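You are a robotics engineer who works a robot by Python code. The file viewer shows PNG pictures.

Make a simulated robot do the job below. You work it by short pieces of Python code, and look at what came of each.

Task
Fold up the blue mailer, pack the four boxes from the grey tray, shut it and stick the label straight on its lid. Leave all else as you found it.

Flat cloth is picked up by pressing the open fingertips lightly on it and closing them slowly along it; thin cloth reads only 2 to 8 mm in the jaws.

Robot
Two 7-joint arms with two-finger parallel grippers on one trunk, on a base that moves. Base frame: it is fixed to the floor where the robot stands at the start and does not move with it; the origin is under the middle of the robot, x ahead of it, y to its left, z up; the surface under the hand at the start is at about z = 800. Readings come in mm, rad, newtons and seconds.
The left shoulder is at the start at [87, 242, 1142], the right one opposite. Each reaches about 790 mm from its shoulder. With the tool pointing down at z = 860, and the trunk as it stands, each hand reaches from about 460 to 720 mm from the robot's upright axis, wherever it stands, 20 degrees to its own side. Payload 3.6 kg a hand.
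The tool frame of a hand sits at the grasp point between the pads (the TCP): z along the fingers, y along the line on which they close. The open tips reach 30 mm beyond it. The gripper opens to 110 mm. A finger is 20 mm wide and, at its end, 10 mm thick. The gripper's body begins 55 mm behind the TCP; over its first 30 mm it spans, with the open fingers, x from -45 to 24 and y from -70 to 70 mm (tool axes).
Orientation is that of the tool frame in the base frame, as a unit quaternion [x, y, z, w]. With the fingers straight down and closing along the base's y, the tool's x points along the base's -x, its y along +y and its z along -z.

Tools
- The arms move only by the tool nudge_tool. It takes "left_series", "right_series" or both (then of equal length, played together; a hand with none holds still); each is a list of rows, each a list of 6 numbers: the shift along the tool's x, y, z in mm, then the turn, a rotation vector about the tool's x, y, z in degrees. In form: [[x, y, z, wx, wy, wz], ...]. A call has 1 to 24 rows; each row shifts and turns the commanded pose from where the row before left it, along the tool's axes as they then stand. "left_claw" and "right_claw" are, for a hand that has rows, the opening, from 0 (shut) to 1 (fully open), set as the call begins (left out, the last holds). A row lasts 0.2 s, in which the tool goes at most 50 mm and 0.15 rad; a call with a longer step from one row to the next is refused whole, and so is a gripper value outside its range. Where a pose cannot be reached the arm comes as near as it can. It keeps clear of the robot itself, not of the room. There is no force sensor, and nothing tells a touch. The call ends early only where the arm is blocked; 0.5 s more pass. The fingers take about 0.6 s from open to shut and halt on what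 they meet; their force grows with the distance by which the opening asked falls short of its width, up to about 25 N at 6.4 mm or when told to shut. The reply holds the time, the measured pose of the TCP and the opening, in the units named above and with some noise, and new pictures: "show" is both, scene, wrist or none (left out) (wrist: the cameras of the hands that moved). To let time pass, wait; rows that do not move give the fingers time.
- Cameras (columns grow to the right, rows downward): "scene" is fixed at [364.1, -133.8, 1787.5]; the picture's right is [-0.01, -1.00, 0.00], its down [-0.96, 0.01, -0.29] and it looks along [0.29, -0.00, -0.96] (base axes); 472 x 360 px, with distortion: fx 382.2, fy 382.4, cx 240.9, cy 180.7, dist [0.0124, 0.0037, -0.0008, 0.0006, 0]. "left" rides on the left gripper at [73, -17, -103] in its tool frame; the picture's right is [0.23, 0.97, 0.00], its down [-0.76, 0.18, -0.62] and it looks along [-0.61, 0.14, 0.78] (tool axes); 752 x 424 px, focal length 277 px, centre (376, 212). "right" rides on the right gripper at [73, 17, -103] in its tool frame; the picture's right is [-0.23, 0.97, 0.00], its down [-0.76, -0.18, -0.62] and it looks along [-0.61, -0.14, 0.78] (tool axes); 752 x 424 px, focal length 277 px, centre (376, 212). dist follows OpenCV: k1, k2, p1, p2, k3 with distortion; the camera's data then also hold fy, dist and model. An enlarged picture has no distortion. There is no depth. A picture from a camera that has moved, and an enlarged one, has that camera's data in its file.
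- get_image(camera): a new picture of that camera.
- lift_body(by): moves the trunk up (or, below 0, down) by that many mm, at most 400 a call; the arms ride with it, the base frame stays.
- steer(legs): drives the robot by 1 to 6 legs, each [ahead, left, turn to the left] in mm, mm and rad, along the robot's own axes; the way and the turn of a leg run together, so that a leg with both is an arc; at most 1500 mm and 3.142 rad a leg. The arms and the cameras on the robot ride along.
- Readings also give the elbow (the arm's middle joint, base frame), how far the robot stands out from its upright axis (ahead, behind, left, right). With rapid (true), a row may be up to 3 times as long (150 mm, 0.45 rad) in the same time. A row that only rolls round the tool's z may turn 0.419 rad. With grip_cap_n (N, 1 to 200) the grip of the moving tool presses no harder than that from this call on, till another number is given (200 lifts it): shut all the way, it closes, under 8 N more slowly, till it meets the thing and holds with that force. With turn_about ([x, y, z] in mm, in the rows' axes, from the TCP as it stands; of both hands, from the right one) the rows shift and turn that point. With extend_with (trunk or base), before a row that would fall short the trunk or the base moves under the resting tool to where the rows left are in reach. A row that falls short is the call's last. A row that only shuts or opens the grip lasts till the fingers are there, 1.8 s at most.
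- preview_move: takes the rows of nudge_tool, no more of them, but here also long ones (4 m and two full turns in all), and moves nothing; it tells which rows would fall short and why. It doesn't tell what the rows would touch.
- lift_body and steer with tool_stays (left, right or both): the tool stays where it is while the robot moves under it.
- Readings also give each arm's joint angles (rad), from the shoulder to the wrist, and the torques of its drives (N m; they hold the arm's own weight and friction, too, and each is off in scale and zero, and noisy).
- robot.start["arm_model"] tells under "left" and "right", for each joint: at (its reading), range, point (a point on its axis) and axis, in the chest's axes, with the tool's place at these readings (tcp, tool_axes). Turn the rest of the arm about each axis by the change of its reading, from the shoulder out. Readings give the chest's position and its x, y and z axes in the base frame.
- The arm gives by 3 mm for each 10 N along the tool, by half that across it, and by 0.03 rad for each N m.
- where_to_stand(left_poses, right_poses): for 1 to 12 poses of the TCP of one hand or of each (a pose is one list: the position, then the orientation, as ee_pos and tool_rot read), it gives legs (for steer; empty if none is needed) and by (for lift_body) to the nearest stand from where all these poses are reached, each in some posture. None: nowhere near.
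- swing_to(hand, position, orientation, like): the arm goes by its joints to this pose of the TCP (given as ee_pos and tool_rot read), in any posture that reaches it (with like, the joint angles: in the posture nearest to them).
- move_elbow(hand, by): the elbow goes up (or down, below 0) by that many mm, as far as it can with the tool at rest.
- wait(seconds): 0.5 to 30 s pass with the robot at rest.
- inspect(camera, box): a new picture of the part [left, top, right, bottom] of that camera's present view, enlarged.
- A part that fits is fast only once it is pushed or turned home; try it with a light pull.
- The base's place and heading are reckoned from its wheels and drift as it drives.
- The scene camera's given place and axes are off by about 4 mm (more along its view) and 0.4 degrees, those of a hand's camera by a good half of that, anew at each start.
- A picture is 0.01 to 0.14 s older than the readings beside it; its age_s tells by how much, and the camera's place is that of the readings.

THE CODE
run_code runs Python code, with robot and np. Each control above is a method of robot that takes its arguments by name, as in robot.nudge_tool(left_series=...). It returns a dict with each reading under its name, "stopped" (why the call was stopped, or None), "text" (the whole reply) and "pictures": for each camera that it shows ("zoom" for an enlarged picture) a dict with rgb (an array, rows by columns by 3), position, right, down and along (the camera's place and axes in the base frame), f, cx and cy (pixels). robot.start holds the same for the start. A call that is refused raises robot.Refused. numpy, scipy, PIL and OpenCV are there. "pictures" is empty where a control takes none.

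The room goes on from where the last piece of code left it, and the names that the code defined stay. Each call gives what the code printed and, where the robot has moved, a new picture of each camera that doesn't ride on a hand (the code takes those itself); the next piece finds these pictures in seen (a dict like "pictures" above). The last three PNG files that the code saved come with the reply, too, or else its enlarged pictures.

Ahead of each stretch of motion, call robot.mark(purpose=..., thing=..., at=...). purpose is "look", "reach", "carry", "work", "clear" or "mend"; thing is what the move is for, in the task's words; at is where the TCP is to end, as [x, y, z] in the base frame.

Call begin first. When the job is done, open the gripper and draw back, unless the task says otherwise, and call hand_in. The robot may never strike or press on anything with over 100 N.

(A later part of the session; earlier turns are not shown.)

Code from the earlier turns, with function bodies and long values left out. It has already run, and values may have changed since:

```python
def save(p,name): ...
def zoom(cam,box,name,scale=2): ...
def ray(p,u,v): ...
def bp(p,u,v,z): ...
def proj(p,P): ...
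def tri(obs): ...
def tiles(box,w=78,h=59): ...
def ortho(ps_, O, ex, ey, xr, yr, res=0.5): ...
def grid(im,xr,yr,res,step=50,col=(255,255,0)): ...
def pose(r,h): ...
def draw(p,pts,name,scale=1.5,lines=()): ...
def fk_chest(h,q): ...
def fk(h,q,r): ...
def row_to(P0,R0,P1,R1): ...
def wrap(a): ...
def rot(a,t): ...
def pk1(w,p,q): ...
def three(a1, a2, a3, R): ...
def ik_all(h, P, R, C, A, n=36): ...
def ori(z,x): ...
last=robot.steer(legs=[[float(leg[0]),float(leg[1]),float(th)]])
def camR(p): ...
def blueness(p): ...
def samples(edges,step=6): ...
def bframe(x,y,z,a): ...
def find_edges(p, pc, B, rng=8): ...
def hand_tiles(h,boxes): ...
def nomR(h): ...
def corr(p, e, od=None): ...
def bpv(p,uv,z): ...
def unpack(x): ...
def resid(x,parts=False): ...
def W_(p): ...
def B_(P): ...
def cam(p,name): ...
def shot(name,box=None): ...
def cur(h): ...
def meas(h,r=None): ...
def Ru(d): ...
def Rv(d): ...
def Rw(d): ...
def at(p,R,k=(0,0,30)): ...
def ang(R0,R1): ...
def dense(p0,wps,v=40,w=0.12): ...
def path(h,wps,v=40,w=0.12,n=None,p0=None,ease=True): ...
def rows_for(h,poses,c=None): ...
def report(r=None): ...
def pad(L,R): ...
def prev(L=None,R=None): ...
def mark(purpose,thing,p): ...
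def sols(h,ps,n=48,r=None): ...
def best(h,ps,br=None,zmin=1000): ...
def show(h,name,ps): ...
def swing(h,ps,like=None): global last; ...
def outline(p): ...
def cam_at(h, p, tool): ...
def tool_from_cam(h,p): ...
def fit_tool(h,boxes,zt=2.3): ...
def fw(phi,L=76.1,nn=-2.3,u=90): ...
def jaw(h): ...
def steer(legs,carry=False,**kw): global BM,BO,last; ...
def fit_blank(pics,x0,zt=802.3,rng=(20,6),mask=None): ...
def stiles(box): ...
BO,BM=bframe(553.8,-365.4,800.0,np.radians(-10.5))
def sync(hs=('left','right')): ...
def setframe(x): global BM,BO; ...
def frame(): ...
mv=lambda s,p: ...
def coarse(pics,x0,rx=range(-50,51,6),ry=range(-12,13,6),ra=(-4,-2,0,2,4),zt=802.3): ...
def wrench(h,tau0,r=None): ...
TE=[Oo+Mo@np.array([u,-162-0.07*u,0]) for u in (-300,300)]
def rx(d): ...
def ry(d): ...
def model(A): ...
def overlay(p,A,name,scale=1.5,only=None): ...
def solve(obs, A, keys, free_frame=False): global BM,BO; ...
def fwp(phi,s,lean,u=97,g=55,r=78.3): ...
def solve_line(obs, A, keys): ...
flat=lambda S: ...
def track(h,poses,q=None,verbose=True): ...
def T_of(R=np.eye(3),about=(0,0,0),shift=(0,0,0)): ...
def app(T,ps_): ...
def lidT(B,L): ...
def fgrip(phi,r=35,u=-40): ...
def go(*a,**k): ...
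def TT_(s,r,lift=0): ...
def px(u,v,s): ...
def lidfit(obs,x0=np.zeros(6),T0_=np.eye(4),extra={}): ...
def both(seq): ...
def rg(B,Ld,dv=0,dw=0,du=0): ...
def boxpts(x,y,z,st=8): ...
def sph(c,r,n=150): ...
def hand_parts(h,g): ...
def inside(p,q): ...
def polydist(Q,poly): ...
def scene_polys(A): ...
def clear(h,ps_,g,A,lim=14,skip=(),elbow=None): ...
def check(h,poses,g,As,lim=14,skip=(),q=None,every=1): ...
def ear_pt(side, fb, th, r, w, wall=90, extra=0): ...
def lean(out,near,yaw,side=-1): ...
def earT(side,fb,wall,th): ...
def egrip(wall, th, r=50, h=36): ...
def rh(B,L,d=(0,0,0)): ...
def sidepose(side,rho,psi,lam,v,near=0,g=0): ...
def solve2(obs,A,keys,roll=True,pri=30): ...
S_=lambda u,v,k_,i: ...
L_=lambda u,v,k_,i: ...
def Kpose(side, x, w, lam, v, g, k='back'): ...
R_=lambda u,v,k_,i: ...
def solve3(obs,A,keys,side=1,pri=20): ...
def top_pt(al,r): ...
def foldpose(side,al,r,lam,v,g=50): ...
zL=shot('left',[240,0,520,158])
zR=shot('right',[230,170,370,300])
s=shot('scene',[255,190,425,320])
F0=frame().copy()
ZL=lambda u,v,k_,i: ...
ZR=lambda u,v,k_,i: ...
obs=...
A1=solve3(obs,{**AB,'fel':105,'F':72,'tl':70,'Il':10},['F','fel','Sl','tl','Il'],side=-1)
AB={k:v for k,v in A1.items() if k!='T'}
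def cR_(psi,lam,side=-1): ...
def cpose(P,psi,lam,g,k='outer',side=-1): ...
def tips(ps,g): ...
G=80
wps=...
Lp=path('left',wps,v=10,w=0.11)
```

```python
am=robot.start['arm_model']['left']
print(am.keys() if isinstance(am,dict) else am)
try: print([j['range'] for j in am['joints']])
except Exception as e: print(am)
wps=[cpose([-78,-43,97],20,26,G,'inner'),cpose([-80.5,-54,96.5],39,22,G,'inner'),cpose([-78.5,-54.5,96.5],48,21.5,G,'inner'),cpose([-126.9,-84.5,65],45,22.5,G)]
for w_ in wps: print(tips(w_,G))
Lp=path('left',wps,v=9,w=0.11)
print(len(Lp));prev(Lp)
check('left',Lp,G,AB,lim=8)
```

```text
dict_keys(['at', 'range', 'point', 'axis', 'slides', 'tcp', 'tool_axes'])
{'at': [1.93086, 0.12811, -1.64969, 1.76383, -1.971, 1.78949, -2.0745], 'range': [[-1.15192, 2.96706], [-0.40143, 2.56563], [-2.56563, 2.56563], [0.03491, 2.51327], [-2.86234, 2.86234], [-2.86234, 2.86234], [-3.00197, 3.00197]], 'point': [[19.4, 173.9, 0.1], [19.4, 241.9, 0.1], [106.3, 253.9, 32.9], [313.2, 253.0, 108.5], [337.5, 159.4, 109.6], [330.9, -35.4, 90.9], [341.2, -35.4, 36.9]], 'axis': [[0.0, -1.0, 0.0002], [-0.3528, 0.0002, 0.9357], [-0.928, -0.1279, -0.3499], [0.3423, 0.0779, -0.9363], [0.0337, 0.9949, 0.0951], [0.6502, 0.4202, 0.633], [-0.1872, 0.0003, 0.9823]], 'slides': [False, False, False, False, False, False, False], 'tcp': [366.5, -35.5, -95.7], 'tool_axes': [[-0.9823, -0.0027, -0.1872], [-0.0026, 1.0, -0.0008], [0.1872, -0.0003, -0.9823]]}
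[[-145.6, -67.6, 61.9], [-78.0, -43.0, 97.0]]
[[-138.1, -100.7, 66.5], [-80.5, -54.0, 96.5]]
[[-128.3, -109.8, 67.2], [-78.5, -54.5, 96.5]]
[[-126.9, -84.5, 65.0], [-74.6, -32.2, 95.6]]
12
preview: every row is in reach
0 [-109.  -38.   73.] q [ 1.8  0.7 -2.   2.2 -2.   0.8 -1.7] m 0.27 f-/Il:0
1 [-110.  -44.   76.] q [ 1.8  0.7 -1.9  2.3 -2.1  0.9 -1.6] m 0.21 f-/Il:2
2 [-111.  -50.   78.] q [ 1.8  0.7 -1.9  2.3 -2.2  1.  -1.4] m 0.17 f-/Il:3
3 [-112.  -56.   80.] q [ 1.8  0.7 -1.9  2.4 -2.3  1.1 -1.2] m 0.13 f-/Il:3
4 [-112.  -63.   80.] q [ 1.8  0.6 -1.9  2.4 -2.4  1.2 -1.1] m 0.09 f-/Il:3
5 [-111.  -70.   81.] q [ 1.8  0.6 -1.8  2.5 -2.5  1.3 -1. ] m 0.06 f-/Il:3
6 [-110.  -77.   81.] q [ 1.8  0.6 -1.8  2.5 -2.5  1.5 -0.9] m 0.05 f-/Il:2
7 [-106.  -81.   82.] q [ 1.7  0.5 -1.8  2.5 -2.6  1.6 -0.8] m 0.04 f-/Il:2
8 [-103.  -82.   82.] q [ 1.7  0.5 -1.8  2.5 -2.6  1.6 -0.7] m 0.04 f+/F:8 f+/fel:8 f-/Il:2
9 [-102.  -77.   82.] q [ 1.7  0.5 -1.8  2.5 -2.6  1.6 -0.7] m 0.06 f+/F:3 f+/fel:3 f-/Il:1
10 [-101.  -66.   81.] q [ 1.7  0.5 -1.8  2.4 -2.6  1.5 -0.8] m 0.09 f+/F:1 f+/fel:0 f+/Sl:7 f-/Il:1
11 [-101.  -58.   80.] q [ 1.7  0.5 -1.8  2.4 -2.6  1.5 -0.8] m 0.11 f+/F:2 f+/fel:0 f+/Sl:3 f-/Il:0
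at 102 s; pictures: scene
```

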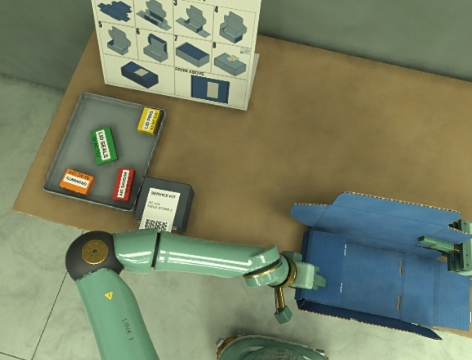

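```python
mark('mend','front wall of the blue mailer, leaning out under the inner wall',wps[3])
go(path('left',wps[:3],v=9,w=0.11),lc=G/110)
s=shot('scene',[255,190,425,320]);cL=shot('left');zR=shot('right',[230,170,370,300])
print(tips(meas('left'),G))
overlay(cL,AB,'a.png',1.5,only=['F','fel','Sl','Il']);overlay(zR,AB,'b.png',1.5,only=['F','fel','Sl','Il']);overlay(s,AB,'c.png',2.4)
```

```text
left tcp [-110.5  -91.7  108.5] err [ 0.2 -1.4 -1.3] rot err [ 0.7 -0.5  0.4] w 80.2 q [ 1.81  0.45 -1.85  2.48 -2.6   1.55 -0.62] elbow [-422.  -40.  345.]
right tcp [130.1  96.7 144.8] err [ 0.5 -0.6  5.1] rot err [ 0.7 -0.   0.8] w 2.7 q [ 1.12  0.86 -1.34  1.25 -0.38  1.57 -2.38] elbow [ 392. -161.  211.]
clock 104.6 stopped None
[[-127.6, -110.8, 65.6], [-78.4, -55.5, 95.9]]
at 105 s; pictures: scene, a.png, b.png, c.png
```

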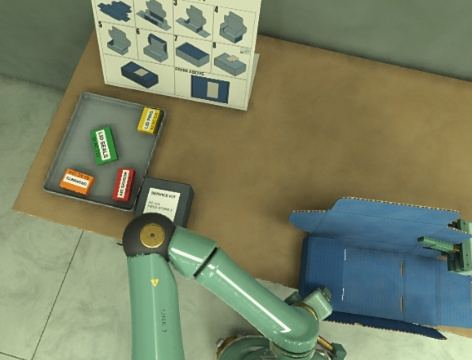

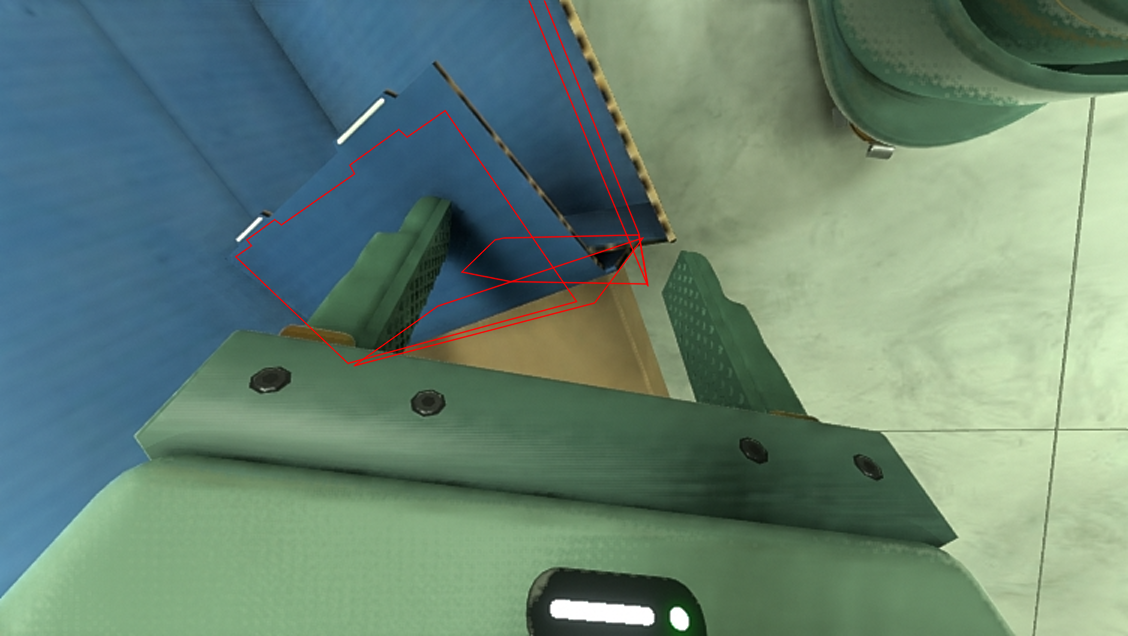

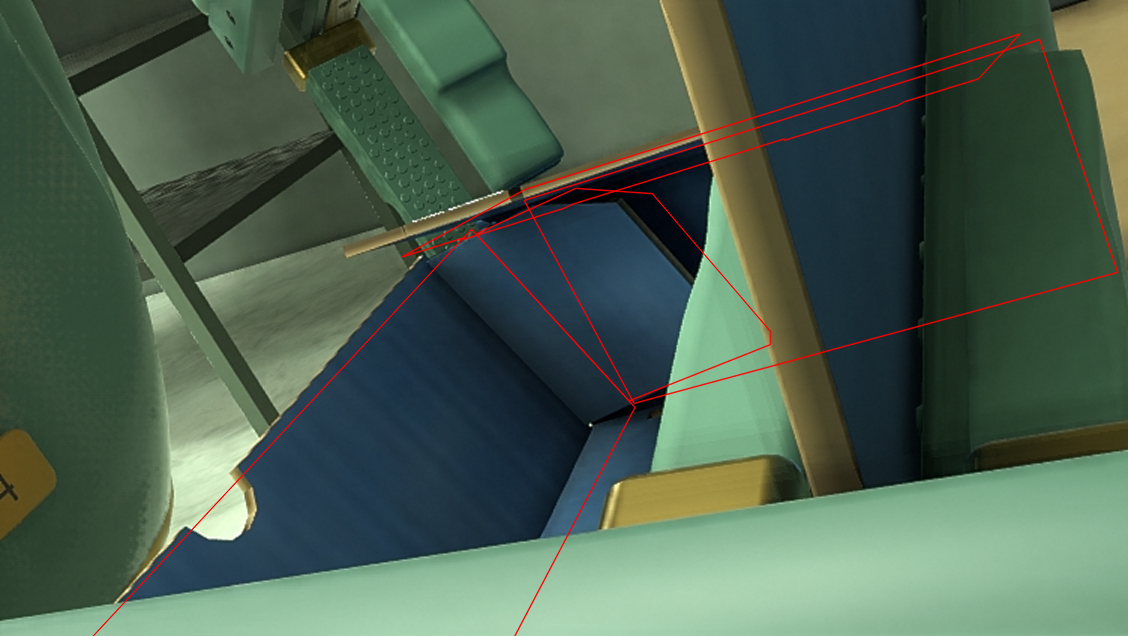

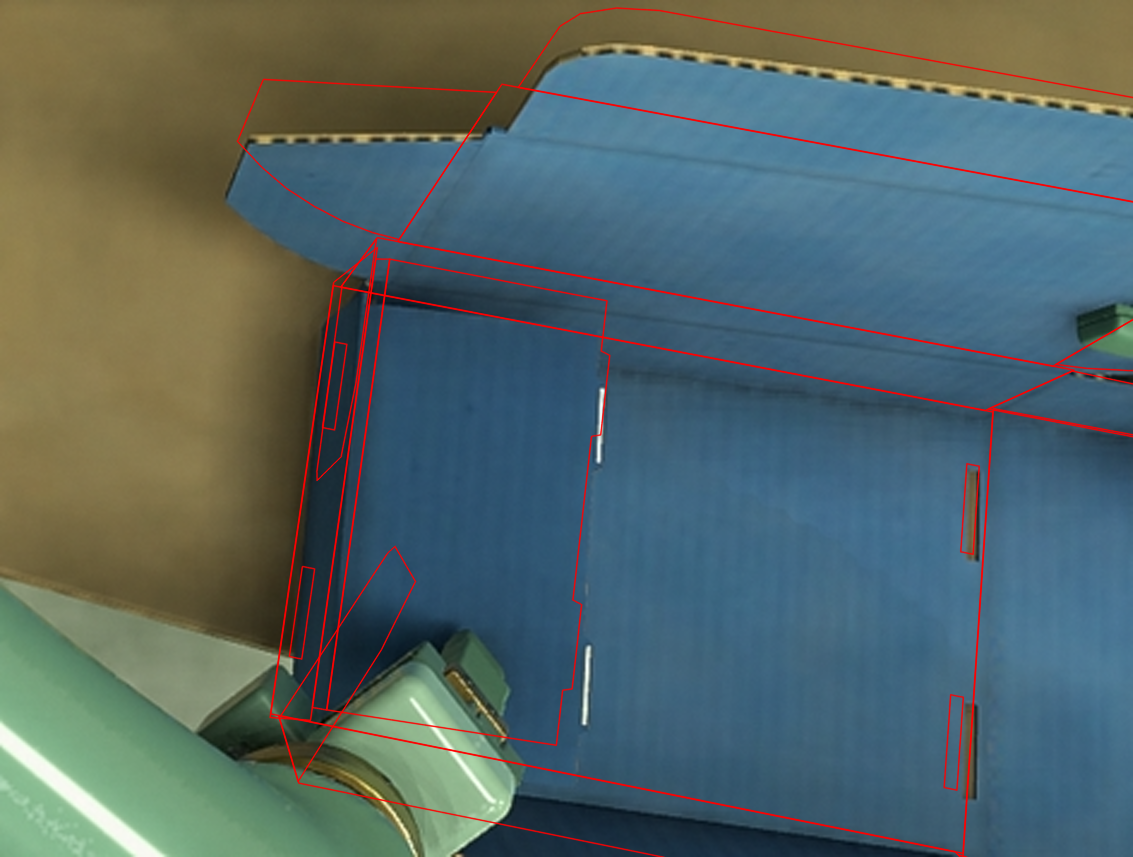

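```python
F1=frame().copy()
zL=shot('left',[320,90,520,230])
ZR=lambda u,v,k_,i:(zR,*px(u,v,1.5),k_,i)
obs=[S_(968,470,'slotr1',3),S_(966,798,'slotr-1',3),S_(578,776,'Il',1),S_(323,324,'Sl',3),S_(365,283,'Sl',2),S_(497,133,'L',2),
 L_(671,241,'F',4),L_(434,63,'Il',1),L_(612,274,'Sl',1),ZR(590,425,'F',3),ZR(618,204,'fel',3),ZR(346,254,'Il',1)]
A1=solve3(obs,{**AB,'al':75},['F','fel','Sl','al','B'],side=-1)
print(tips(meas('left'),G),tips(cur('left'),G))
overlay(zL,A1,'a.png',1.5,only=['F','fel','Sl','Il']);overlay(zR,A1,'b.png',1.5,only=['F','fel','Sl','Il']);overlay(s,A1,'c.png',2.4)
print(model(A1)['F'].round(1),model(A1)['Il'].round(1)[:2],[B_(np.array(t)).round() for t in TE])
```

```text
{'F': 73.5, 'fel': 108.4, 'Sl': 91.4, 'al': 73.9, 'B': 86.9} frame [ 410.  -406.4] -7.61 roll 0.61 front up 0.74 res [1.3 1.7 0.6 2.3 1.9 0.6 2.6 1.7 1.3 2.7 1.  0.6]
[[-138.0, -95.1, 65.6], [-85.7, -42.8, 95.9]] [[-138.7, -94.1, 67.2], [-85.7, -41.8, 96.5]]
[[  11.8 -102.9   78. ]
 [ 126.3 -102.9   76.8]
 [ 125.5  -81.7    1.4]
 [-125.5  -81.7    4.1]
 [-124.7 -102.9   79.5]
 [ -10.2 -102.9   78.2]] [[-121.7  -77.9   87.9]
 [ -47.7  -74.6  106.4]] [array([-365.,  -17.,    0.]), array([233., -82.,   0.])]
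at 105 s; pictures: a.png, b.png, c.png
```

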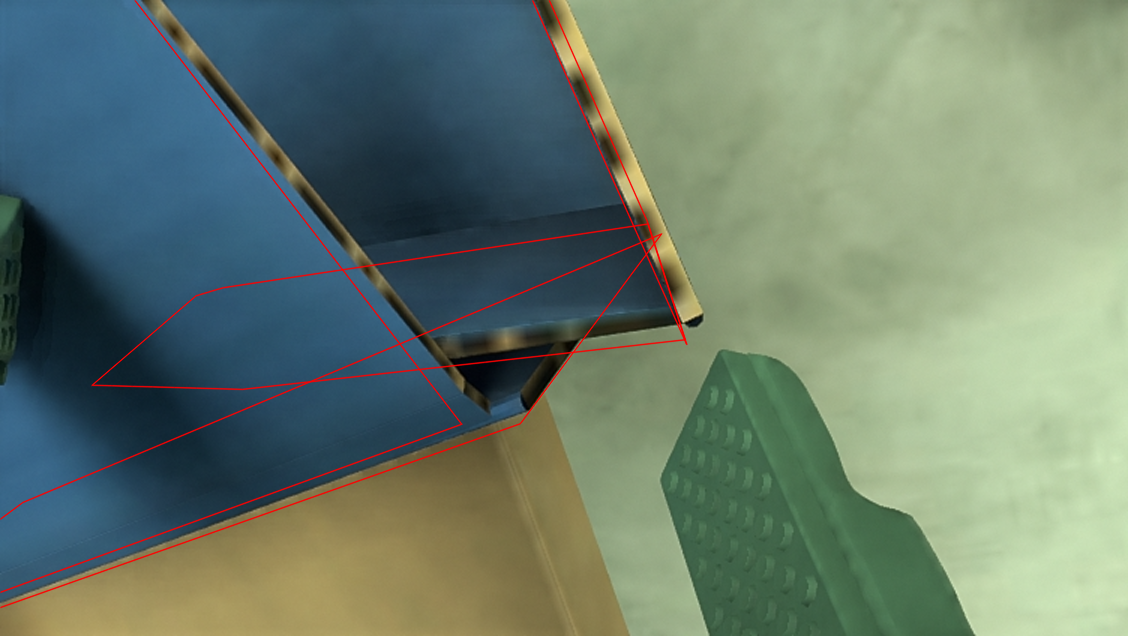

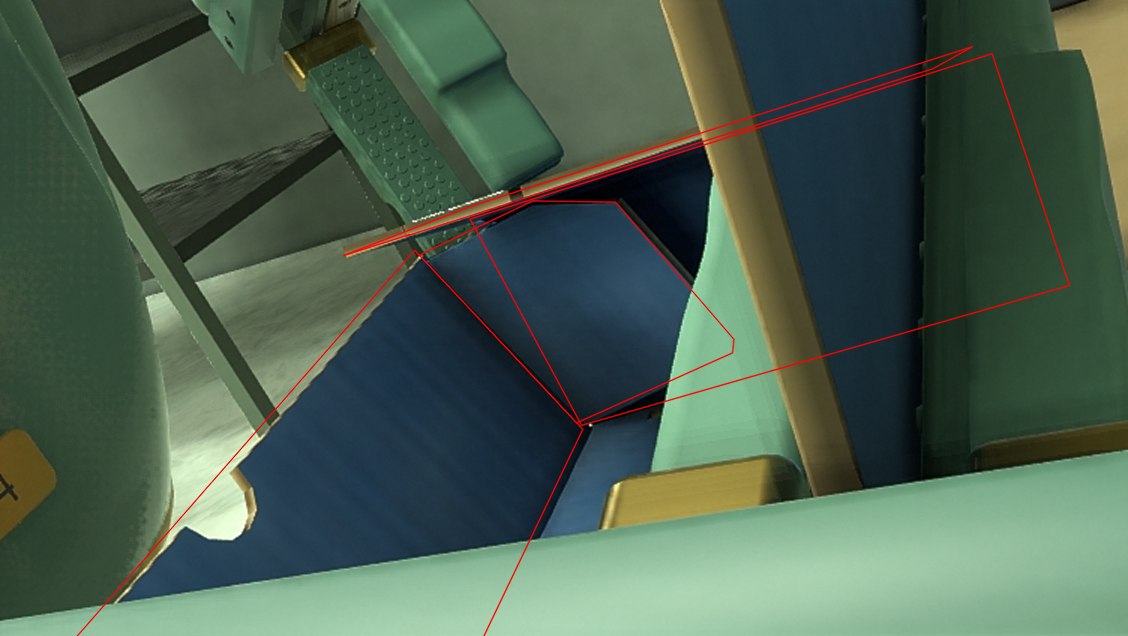

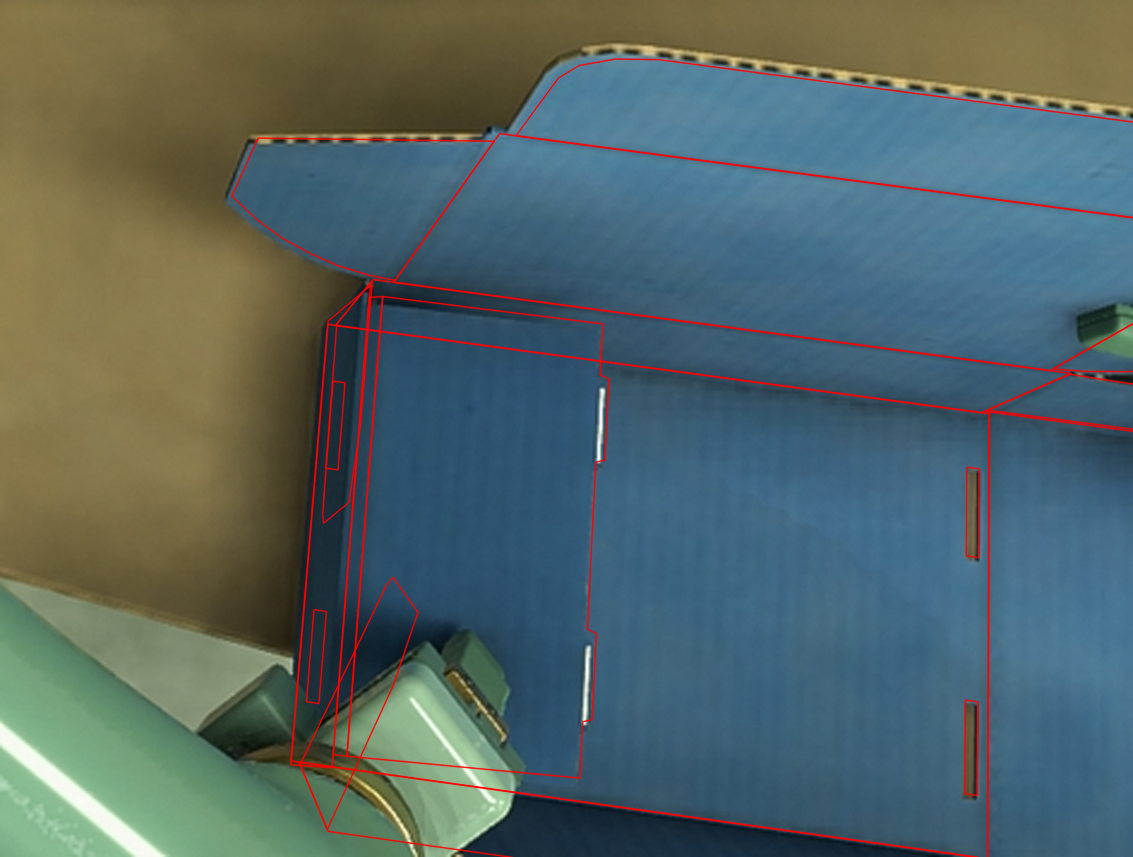

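```python
AB={k:v for k,v in A1.items() if k not in('T','al')}
F2=frame().copy()
c0=cur('left');K=c0[0]+c0[1]@np.array([10,-40,30]);print('contact',K.round(1))
def kpose(K,psi,lam,g): return at(K,cR_(psi,lam),(10,-g/2,30))
p1=kpose(K+[0,0,0.5],55.5,20.5,80);G2=63.5
p2=kpose(K+[0,0,0.5],53,21,G2);p3=kpose(K+[0,0,-1],45,22,G2)
print(tips(p1,80),tips(p2,G2),tips(p3,G2))
Tb=T_of(Rw(-2.6),(137,76,0));p3b=app(Tb,p3)
L1=path('left',[p1],v=9,w=0.11,n=3);L2=[p2]+path('left',[p3b],v=9,w=0.11,p0=p2,n=3)
prev(L1+L2);check('left',L1,80,AB,lim=8)
mark('mend','front wall of the blue mailer, leaning out under the inner wall',p3b)
go(L1,quiet=True)
zL=shot('left',[320,90,520,230]);draw(zL,[],'a.png',1.2)
print(tips(meas('left'),80))
```

```text
contact [-78.7 -48.9  96.5]
[[-129.4, -105.0, 69.0], [-86.9, -43.2, 97.0]] [[-122.4, -90.2, 74.2], [-86.7, -42.8, 97.0]] [[-127.4, -83.4, 71.7], [-85.8, -41.8, 95.5]]
preview: every row is in reach
0 [-111.  -69.   82.] q [ 1.8  0.4 -1.8  2.5 -2.6  1.6 -0.6] m 0.04 f+/F:4 f+/fel:4 f-/Il:0
1 [-109.  -73.   83.] q [ 1.8  0.4 -1.8  2.5 -2.6  1.7 -0.5] m 0.05 f+/F:5 f+/fel:5 f-/Il:0
2 [-108.  -74.   83.] q [ 1.8  0.4 -1.8  2.5 -2.6  1.7 -0.5] m 0.05 f+/F:5 f+/fel:5 f-/Il:0
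[[-128.8, -104.8, 69.2], [-86.6, -43.2, 98.0]]
at 105 s; pictures: scene, a.png
```

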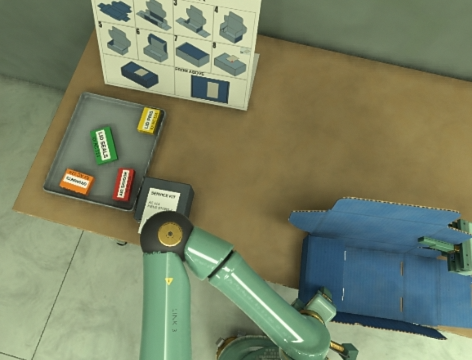

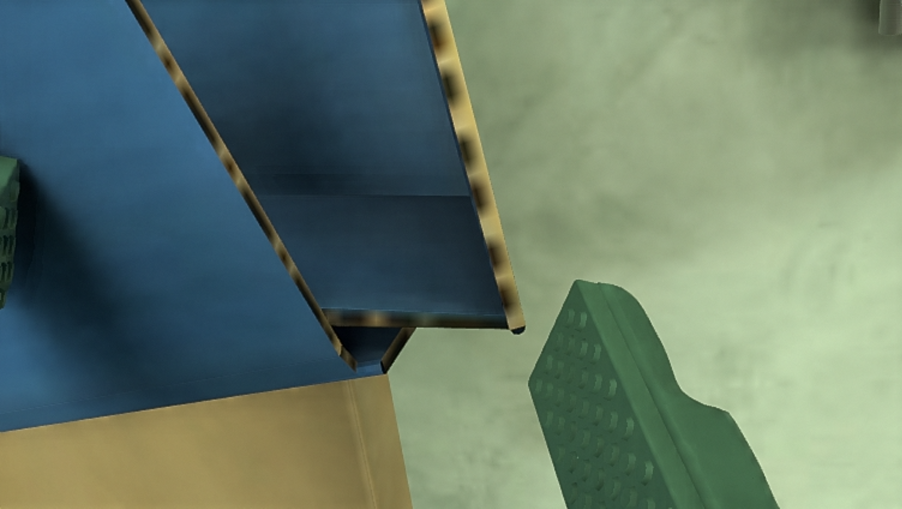

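```python
G2=67
p2=kpose(K+[0,0,0.5],53,24,G2);p3=kpose(K+[0,0,-1],45,29,G2)
print(tips(p2,G2),tips(p3,G2))
p3b=app(Tb,p3)
L2=[p2]+path('left',[p3b],v=9,w=0.11,p0=p2,n=4)
prev(L2);check('left',L2,G2,AB,lim=8)
mark('mend','front wall of the blue mailer, leaning out under the inner wall',p3b)
go(L2,lc=G2/110)
s=shot('scene',[255,190,425,320]);cL=shot('left');zR=shot('right',[230,170,370,300]);zL=shot('left',[320,90,520,230])
draw(zL,[],'a.png',1.5);draw(zR,[],'b.png',1.5);draw(s,[],'c.png',2.4)
```

```text
[[-123.5, -91.7, 69.7], [-86.7, -42.8, 97.0]] [[-127.2, -83.2, 63.0], [-85.8, -41.8, 95.5]]
preview: every row is in reach
0 [-105.  -67.   83.] q [ 1.8  0.4 -1.8  2.5 -2.7  1.7 -0.5] m 0.03 f+/F:0 f+/fel:0 f+/Sl:5 f-/Il:0
1 [-106.  -65.   83.] q [ 1.8  0.4 -1.8  2.5 -2.7  1.6 -0.5] m 0.03 f+/F:1 f+/fel:0 f+/Sl:3 f-/Il:0
2 [-109.  -59.   81.] q [ 1.8  0.5 -1.9  2.5 -2.7  1.6 -0.5] m 0.02 f+/F:5 f+/fel:0 f+/Sl:1 f-/Il:0
3 [-111.  -54.   80.] q [ 1.8  0.5 -1.9  2.5 -2.7  1.5 -0.6] m 0.01 f+/fel:6 f+/Sl:0 f-/Il:0
4 [-113.  -51.   79.] q [ 1.8  0.5 -1.9  2.5 -2.7  1.4 -0.6] m 0.01 f+/Sl:0 f-/Il:0
left tcp [-122.3  -62.4  105.6] err [ 0.9 -1.3  0.1] rot err [ 0.2 -0.2 -0.3] w 68.0 q [ 1.79  0.53 -1.91  2.51 -2.75  1.46 -0.61] elbow [-451.  -16.  335.]
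right tcp [132.5  97.6 145.1] err [ 1.7 -0.   5.4] rot err [0.7 0.2 0.2] w 2.6 q [ 1.11  0.86 -1.34  1.25 -0.37  1.56 -2.39] elbow [ 374. -171.  211.]
clock 106.9 stopped None
at 107 s; pictures: scene, a.png, b.png, c.png
```

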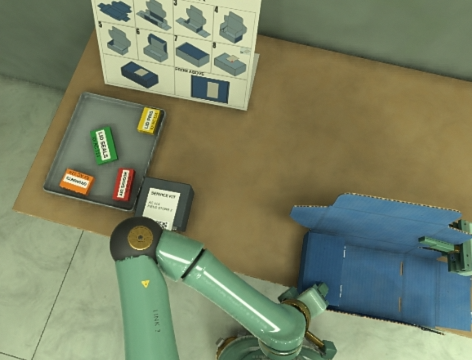

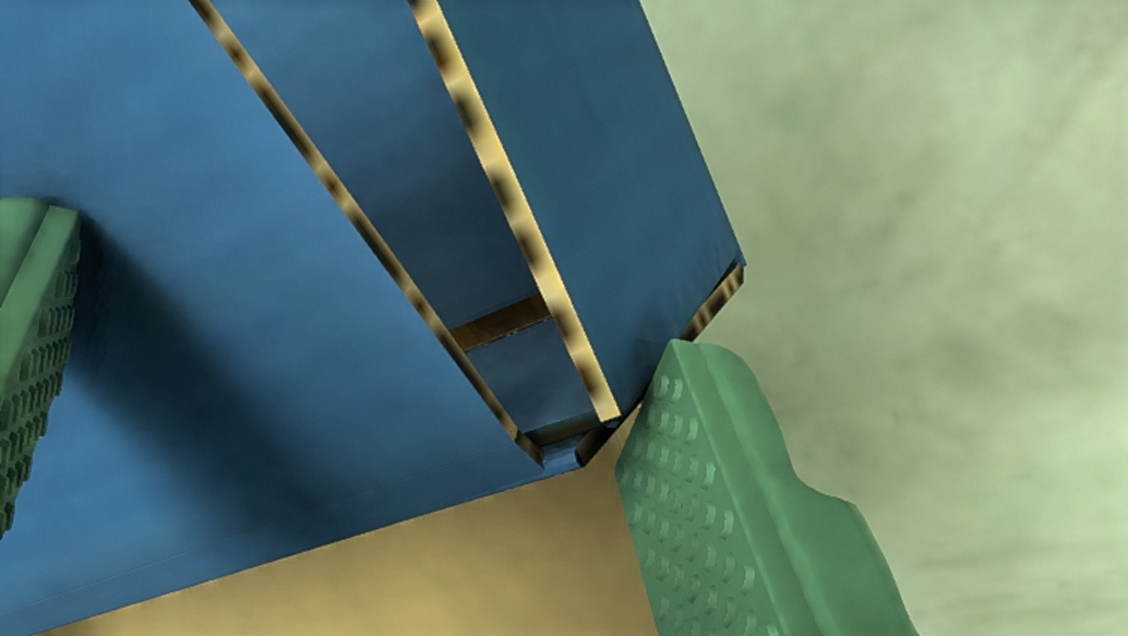

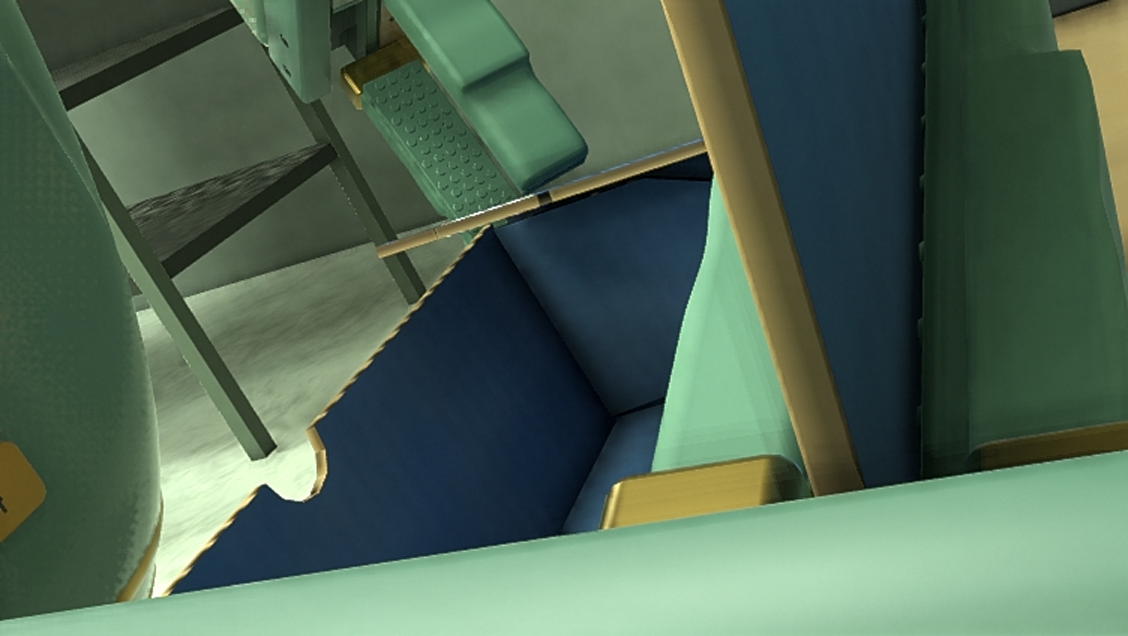

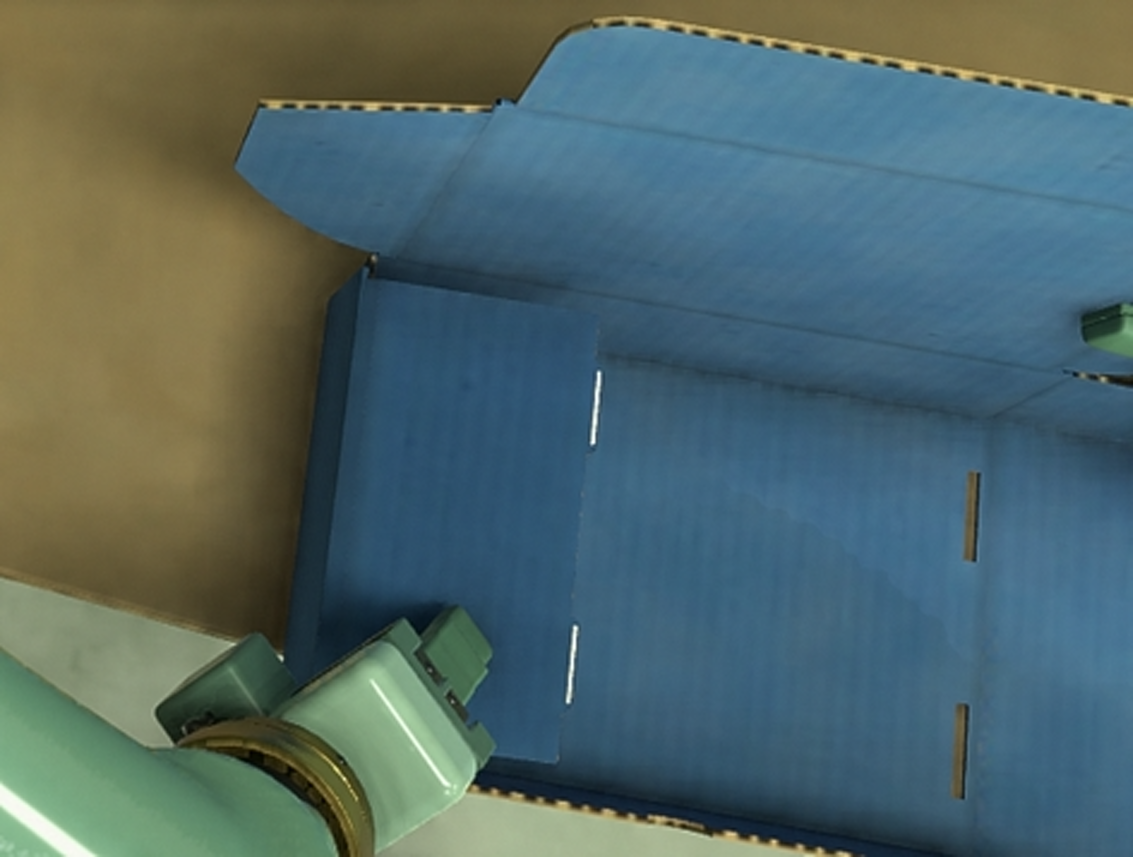

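```python
obs=[S_(969,472,'slotr1',3),S_(953,798,'slotr-1',3),S_(556,762,'Il',1),S_(331,298,'Sl',3),S_(366,265,'Sl',2),S_(503,105,'L',2),
 ZL(610,421,'F',4),ZL(583,460,'Sl',1),ZL(741,272,'Sl',0),ZL(544,463,'tl',0),ZL(518,437,'Il',0),ZR(613,416,'F',3),ZR(380,254,'Il',1),ZR(494,227,'F',4),ZR(640,179,'fel',4)]
A1=solve3(obs,{**AB,'al':75,'F':86,'fel':90},['F','fel','Sl','al','B'],side=-1)
AB={k:v for k,v in A1.items() if k not in('T','al')}
print(tips(meas('left'),G2),tips(cur('left'),G2))
overlay(zL,A1,'a.png',1.5,only=['F','fel','Sl','Il','tl']);overlay(s,A1,'c.png',2.4)
print(model(A1)['Sl'].round(1),model(A1)['Il'].round(1)[:2])
c0=meas('left');print(np.degrees(np.arctan2(c0[1][0,0],-c0[1][1,0])))
```

```text
{'F': 85.6, 'fel': 87.8, 'Sl': 91.0, 'al': 74.9, 'B': 86.1} frame [ 414.2 -404.4] -10.08 roll 0.15 front up -0.05 res [0.8 1.4 0.8 0.7 2.2 0.3 1.9 0.9 1.3 1.2 2.7 4.4 2.5 2.7 1.4]
[[-127.2, -81.6, 63.1], [-85.6, -40.6, 95.8]] [[-128.3, -80.5, 63.0], [-86.8, -39.2, 95.5]]
[[-128.5  -83.     1.9]
 [-126.9  -83.4   80.8]
 [-126.9   83.2   81. ]
 [-128.5   83.     2. ]] [[-123.   -79.1   85.7]
 [ -48.9  -76.1  104. ]]
44.5906607330346
at 107 s; pictures: a.png, c.png
```

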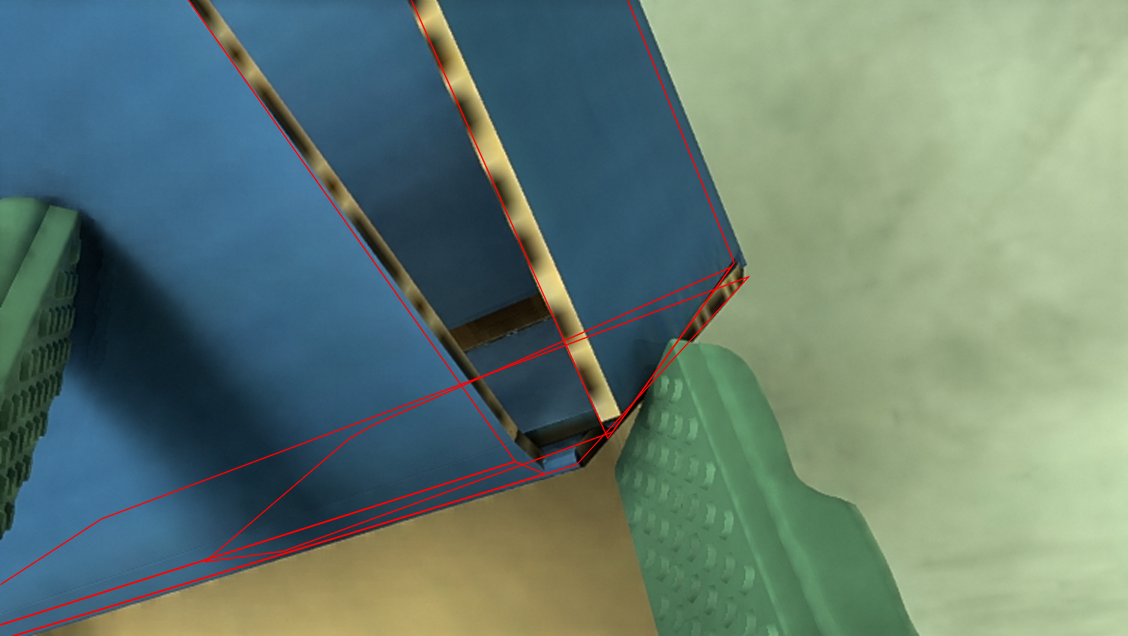

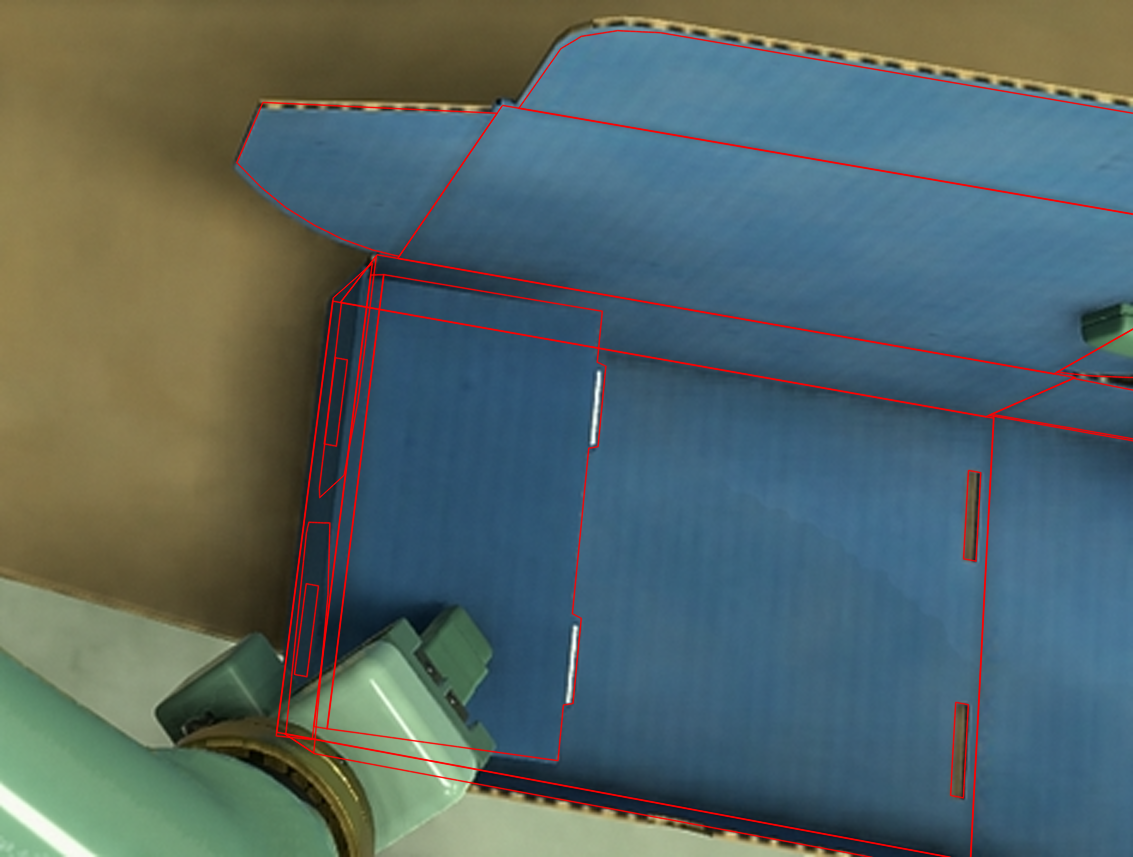

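```python
c0=meas('left');gw=last['left_gripper_width']
for nm,(u_,v_) in {'outer+x':(672,340),'outer-x':(617,467),'inner+x':(80,210)}.items():
    o,d=ray(zL,*px(u_,v_,1.5));o=c0[1].T@(B_(o)-c0[0]);d=c0[1].T@(BM.T@d)
    for xx in ((10,) if '+' in nm else (-10,)):
        print(nm,'at x',xx,(o+d*(xx-o[0])/d[0]).round(1),'at z=30',(o+d*(30-o[2])/d[2]).round(1),gw/2)
obsL=[ZL(610,421,'F',4),ZL(583,460,'Sl',1),ZL(741,272,'Sl',0),ZL(544,463,'tl',0),ZL(518,437,'Il',0)]
for p,u_,v_,k_,i in obsL:
    o,d=ray(p,u_,v_);o=B_(o);d=BM.T@d;w_=model(AB)[k_][i][2];print(k_,i,(o+d*(w_-o[2])/d[2]).round(1),model(AB)[k_][i].round(1))
```

```text
outer+x at x 10 [10.  37.8 32.9] at z=30 [11.4 36.6 30. ] 34.0
outer-x at x -10 [-10.   38.1  33.7] at z=30 [-7.7 36.7 30. ] 34.0
inner+x at x 10 [ 10.  -34.9  33.5] at z=30 [ 11.7 -34.5  30. ] 34.0
F 4 [-123.5  -89.    80.1] [-125.5  -87.7   80.1]
Sl 1 [-126.6  -84.4   81. ] [-127.1  -83.3   81. ]
Sl 0 [-127.4  -82.2    2. ] [-128.5  -83.     2. ]
tl 0 [-125.6  -79.7   81. ] [-127.1  -79.    81. ]
Il 0 [-120.4  -80.9   85.8] [-123.2  -79.    85.8]
at 107 s; pictures: none, as the robot has not moved
```

```python
wps=[cpose([-127.8,-81.2,58],41.5,18,G2),cpose([-127.0,-82.4,51],38.5,7,G2),cpose([-126.7,-82.9,33],38,0,G2)]
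for w_ in wps: print(tips(w_,G2))
Lp=path('left',wps,v=6,w=0.07);print(len(Lp));prev(Lp)
mark('work','left inner wall of the blue mailer',wps[-1])
go(Lp)
s=shot('scene',[255,190,425,320]);cL=shot('left');zR=shot('right',[230,170,370,300])
draw(cL,[],'a.png',1.5);draw(zR,[],'b.png',1.5);overlay(s,{**AB,'tl':70,'Il':70},'c.png',2.4)
```

```text
[[-127.8, -81.2, 58.0], [-80.1, -39.0, 78.7]]
[[-127.0, -82.4, 51.0], [-75.0, -41.0, 59.2]]
[[-126.7, -82.9, 33.0], [-73.9, -41.7, 33.0]]
11
preview: every row is in reach
left tcp [-99.2 -64.1  63.6] err [ 1.1 -1.8  0.6] rot err [ 0.2 -0.2 -0.2] w 68.1 q [ 1.83  0.27 -1.93  2.09 -2.12  1.48 -1.05] elbow [-371.  -18.  350.]
right tcp [131.5  98.1 144.1] err [ 2.4 -1.4  4.4] rot err [0.5 0.2 0.1] w 2.6 q [ 1.12  0.86 -1.34  1.26 -0.37  1.55 -2.38] elbow [ 387. -161.  210.]
clock 109.4 stopped None
at 109 s; pictures: scene, a.png, b.png, c.png
```

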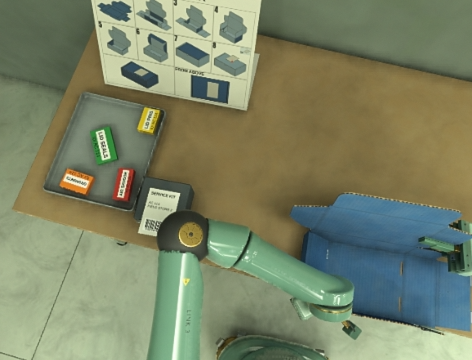

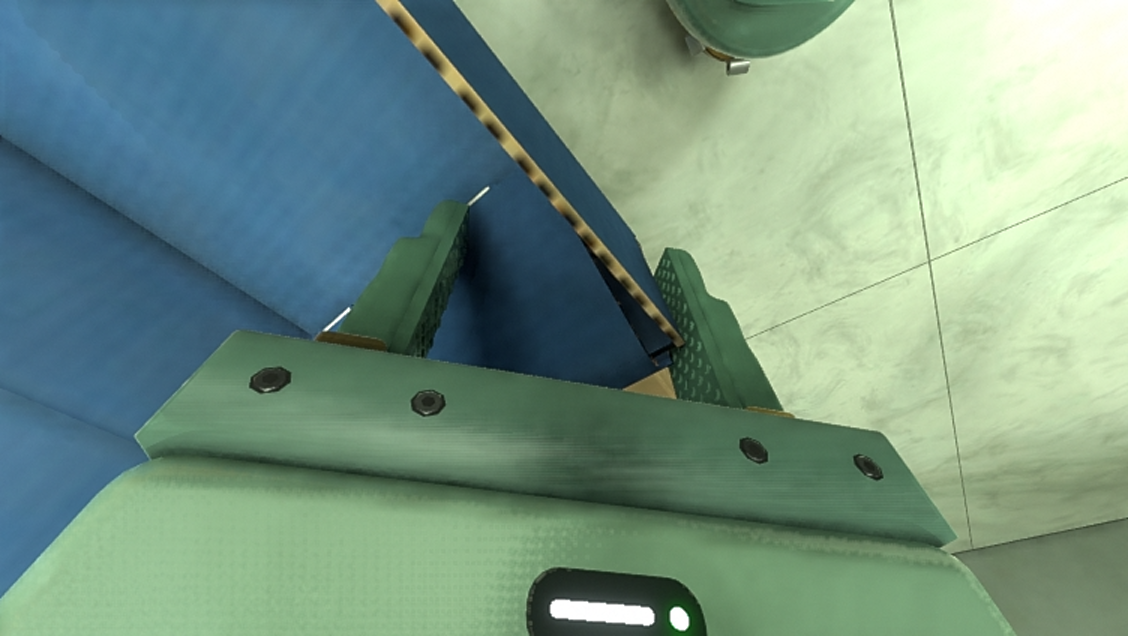

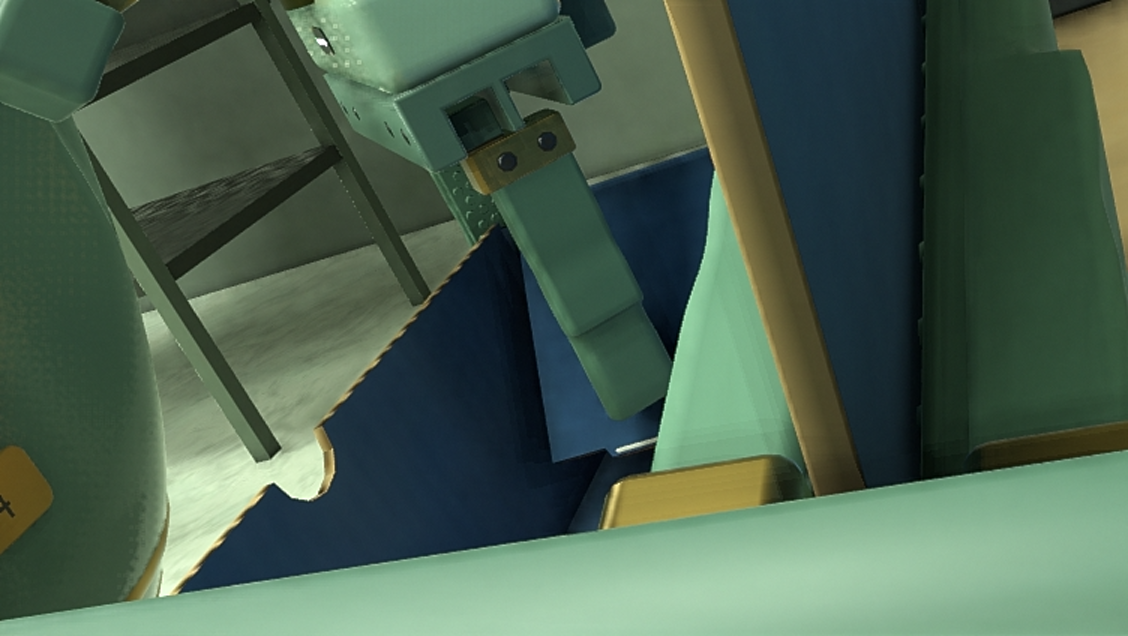

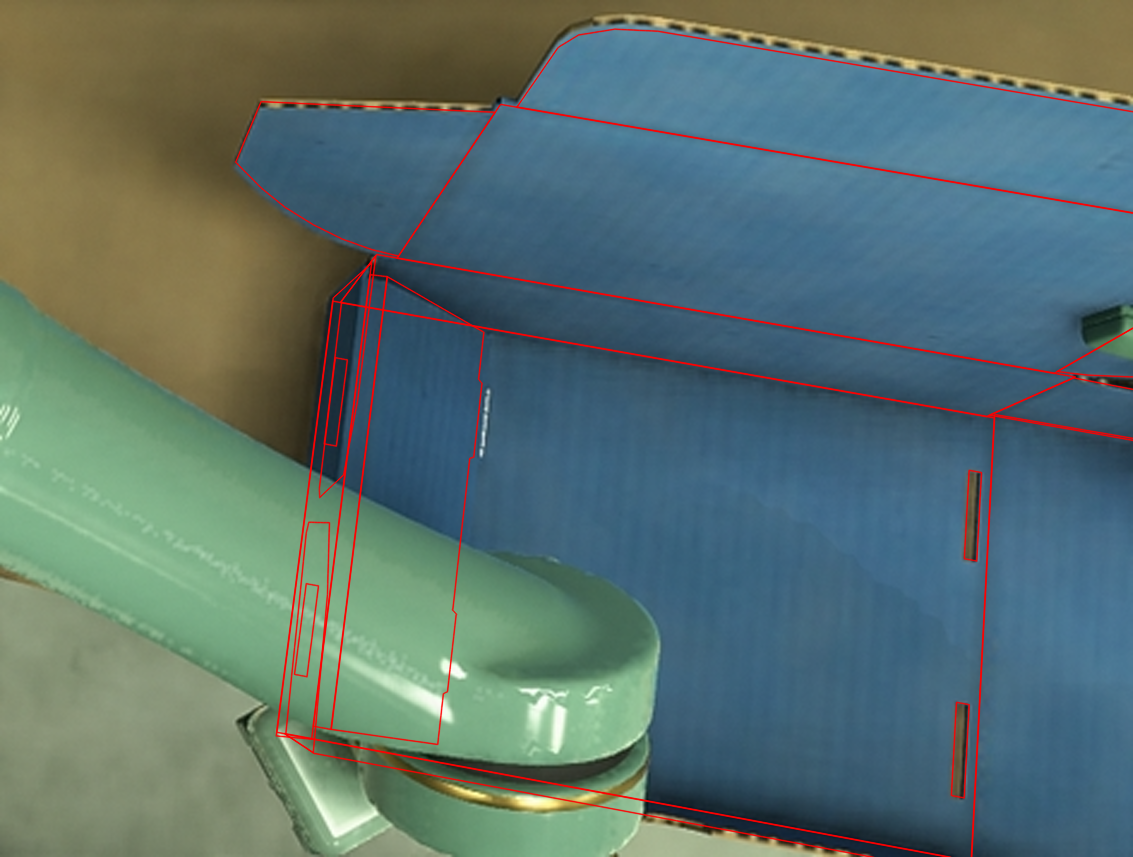

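```python
zL=shot('left',[380,180,500,275]);draw(zL,[],'a.png',1.5)
s2=shot('scene',[290,215,350,260]);overlay(s2,{**AB,'tl':69,'Il':69,'Sl':90},'b.png',2,only=['Sl','Il','tl','B'])
print(tips(meas('left'),68))
```

```text
[[-125.9, -84.8, 33.5], [-72.2, -43.1, 33.7]]
at 109 s; pictures: a.png, b.png
```

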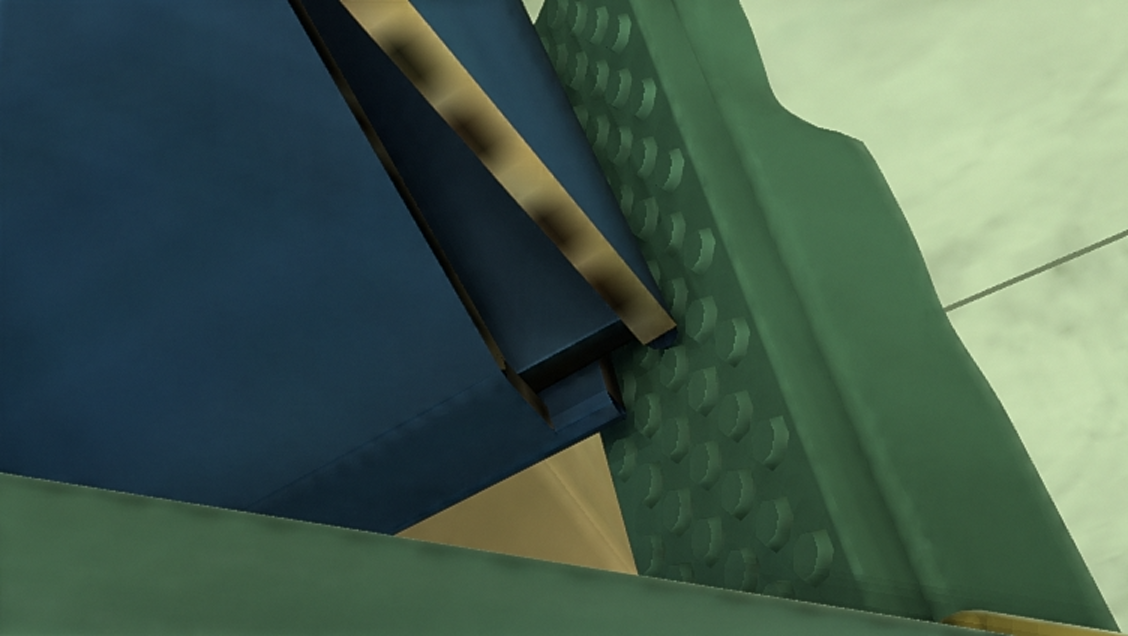

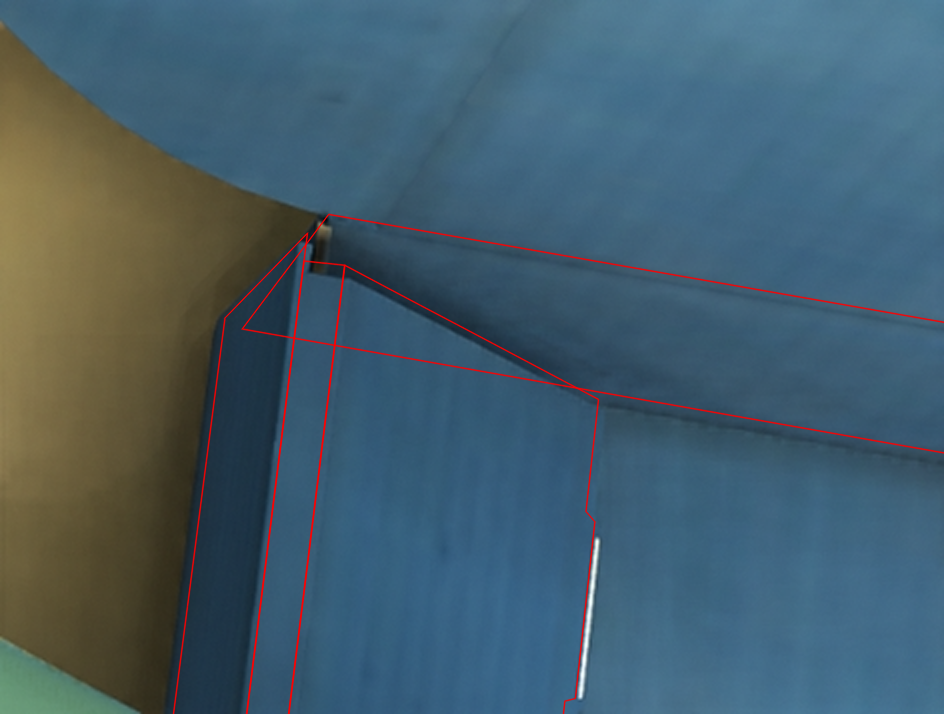

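```python
pe=cpose([-126.9,-82.7,27],43,0,17)
Lp=path('left',[pe],n=5,ease=False)
mark('work','left inner wall of the blue mailer',pe)
go(Lp,lc=0,cap=10)
s=shot('scene',[255,190,425,320]);cL=shot('left');zR=shot('right',[230,170,370,300])
draw(cL,[],'a.png',1.5);draw(zR,[],'b.png',1.5);overlay(s,{**AB,'Sl':90,'tl':90,'Il':90},'c.png',2.4)
```

```text
left tcp [-117.7  -75.8   56.9] err [ 3.   1.1 -0.1] rot err [ 0.6 -0.5 -0.2] w 46.1 q [ 1.81  0.33 -1.95  2.17 -2.18  1.48 -0.93] elbow [-384.  -18.  343.]
right tcp [129.1  98.5 144.5] err [-0.  -1.   4.8] rot err [0.2 0.3 0.3] w 2.6 q [ 1.12  0.86 -1.34  1.26 -0.36  1.55 -2.37] elbow [ 387. -161.  210.]
clock 110.9 stopped None
at 111 s; pictures: scene, a.png, b.png, c.png
```

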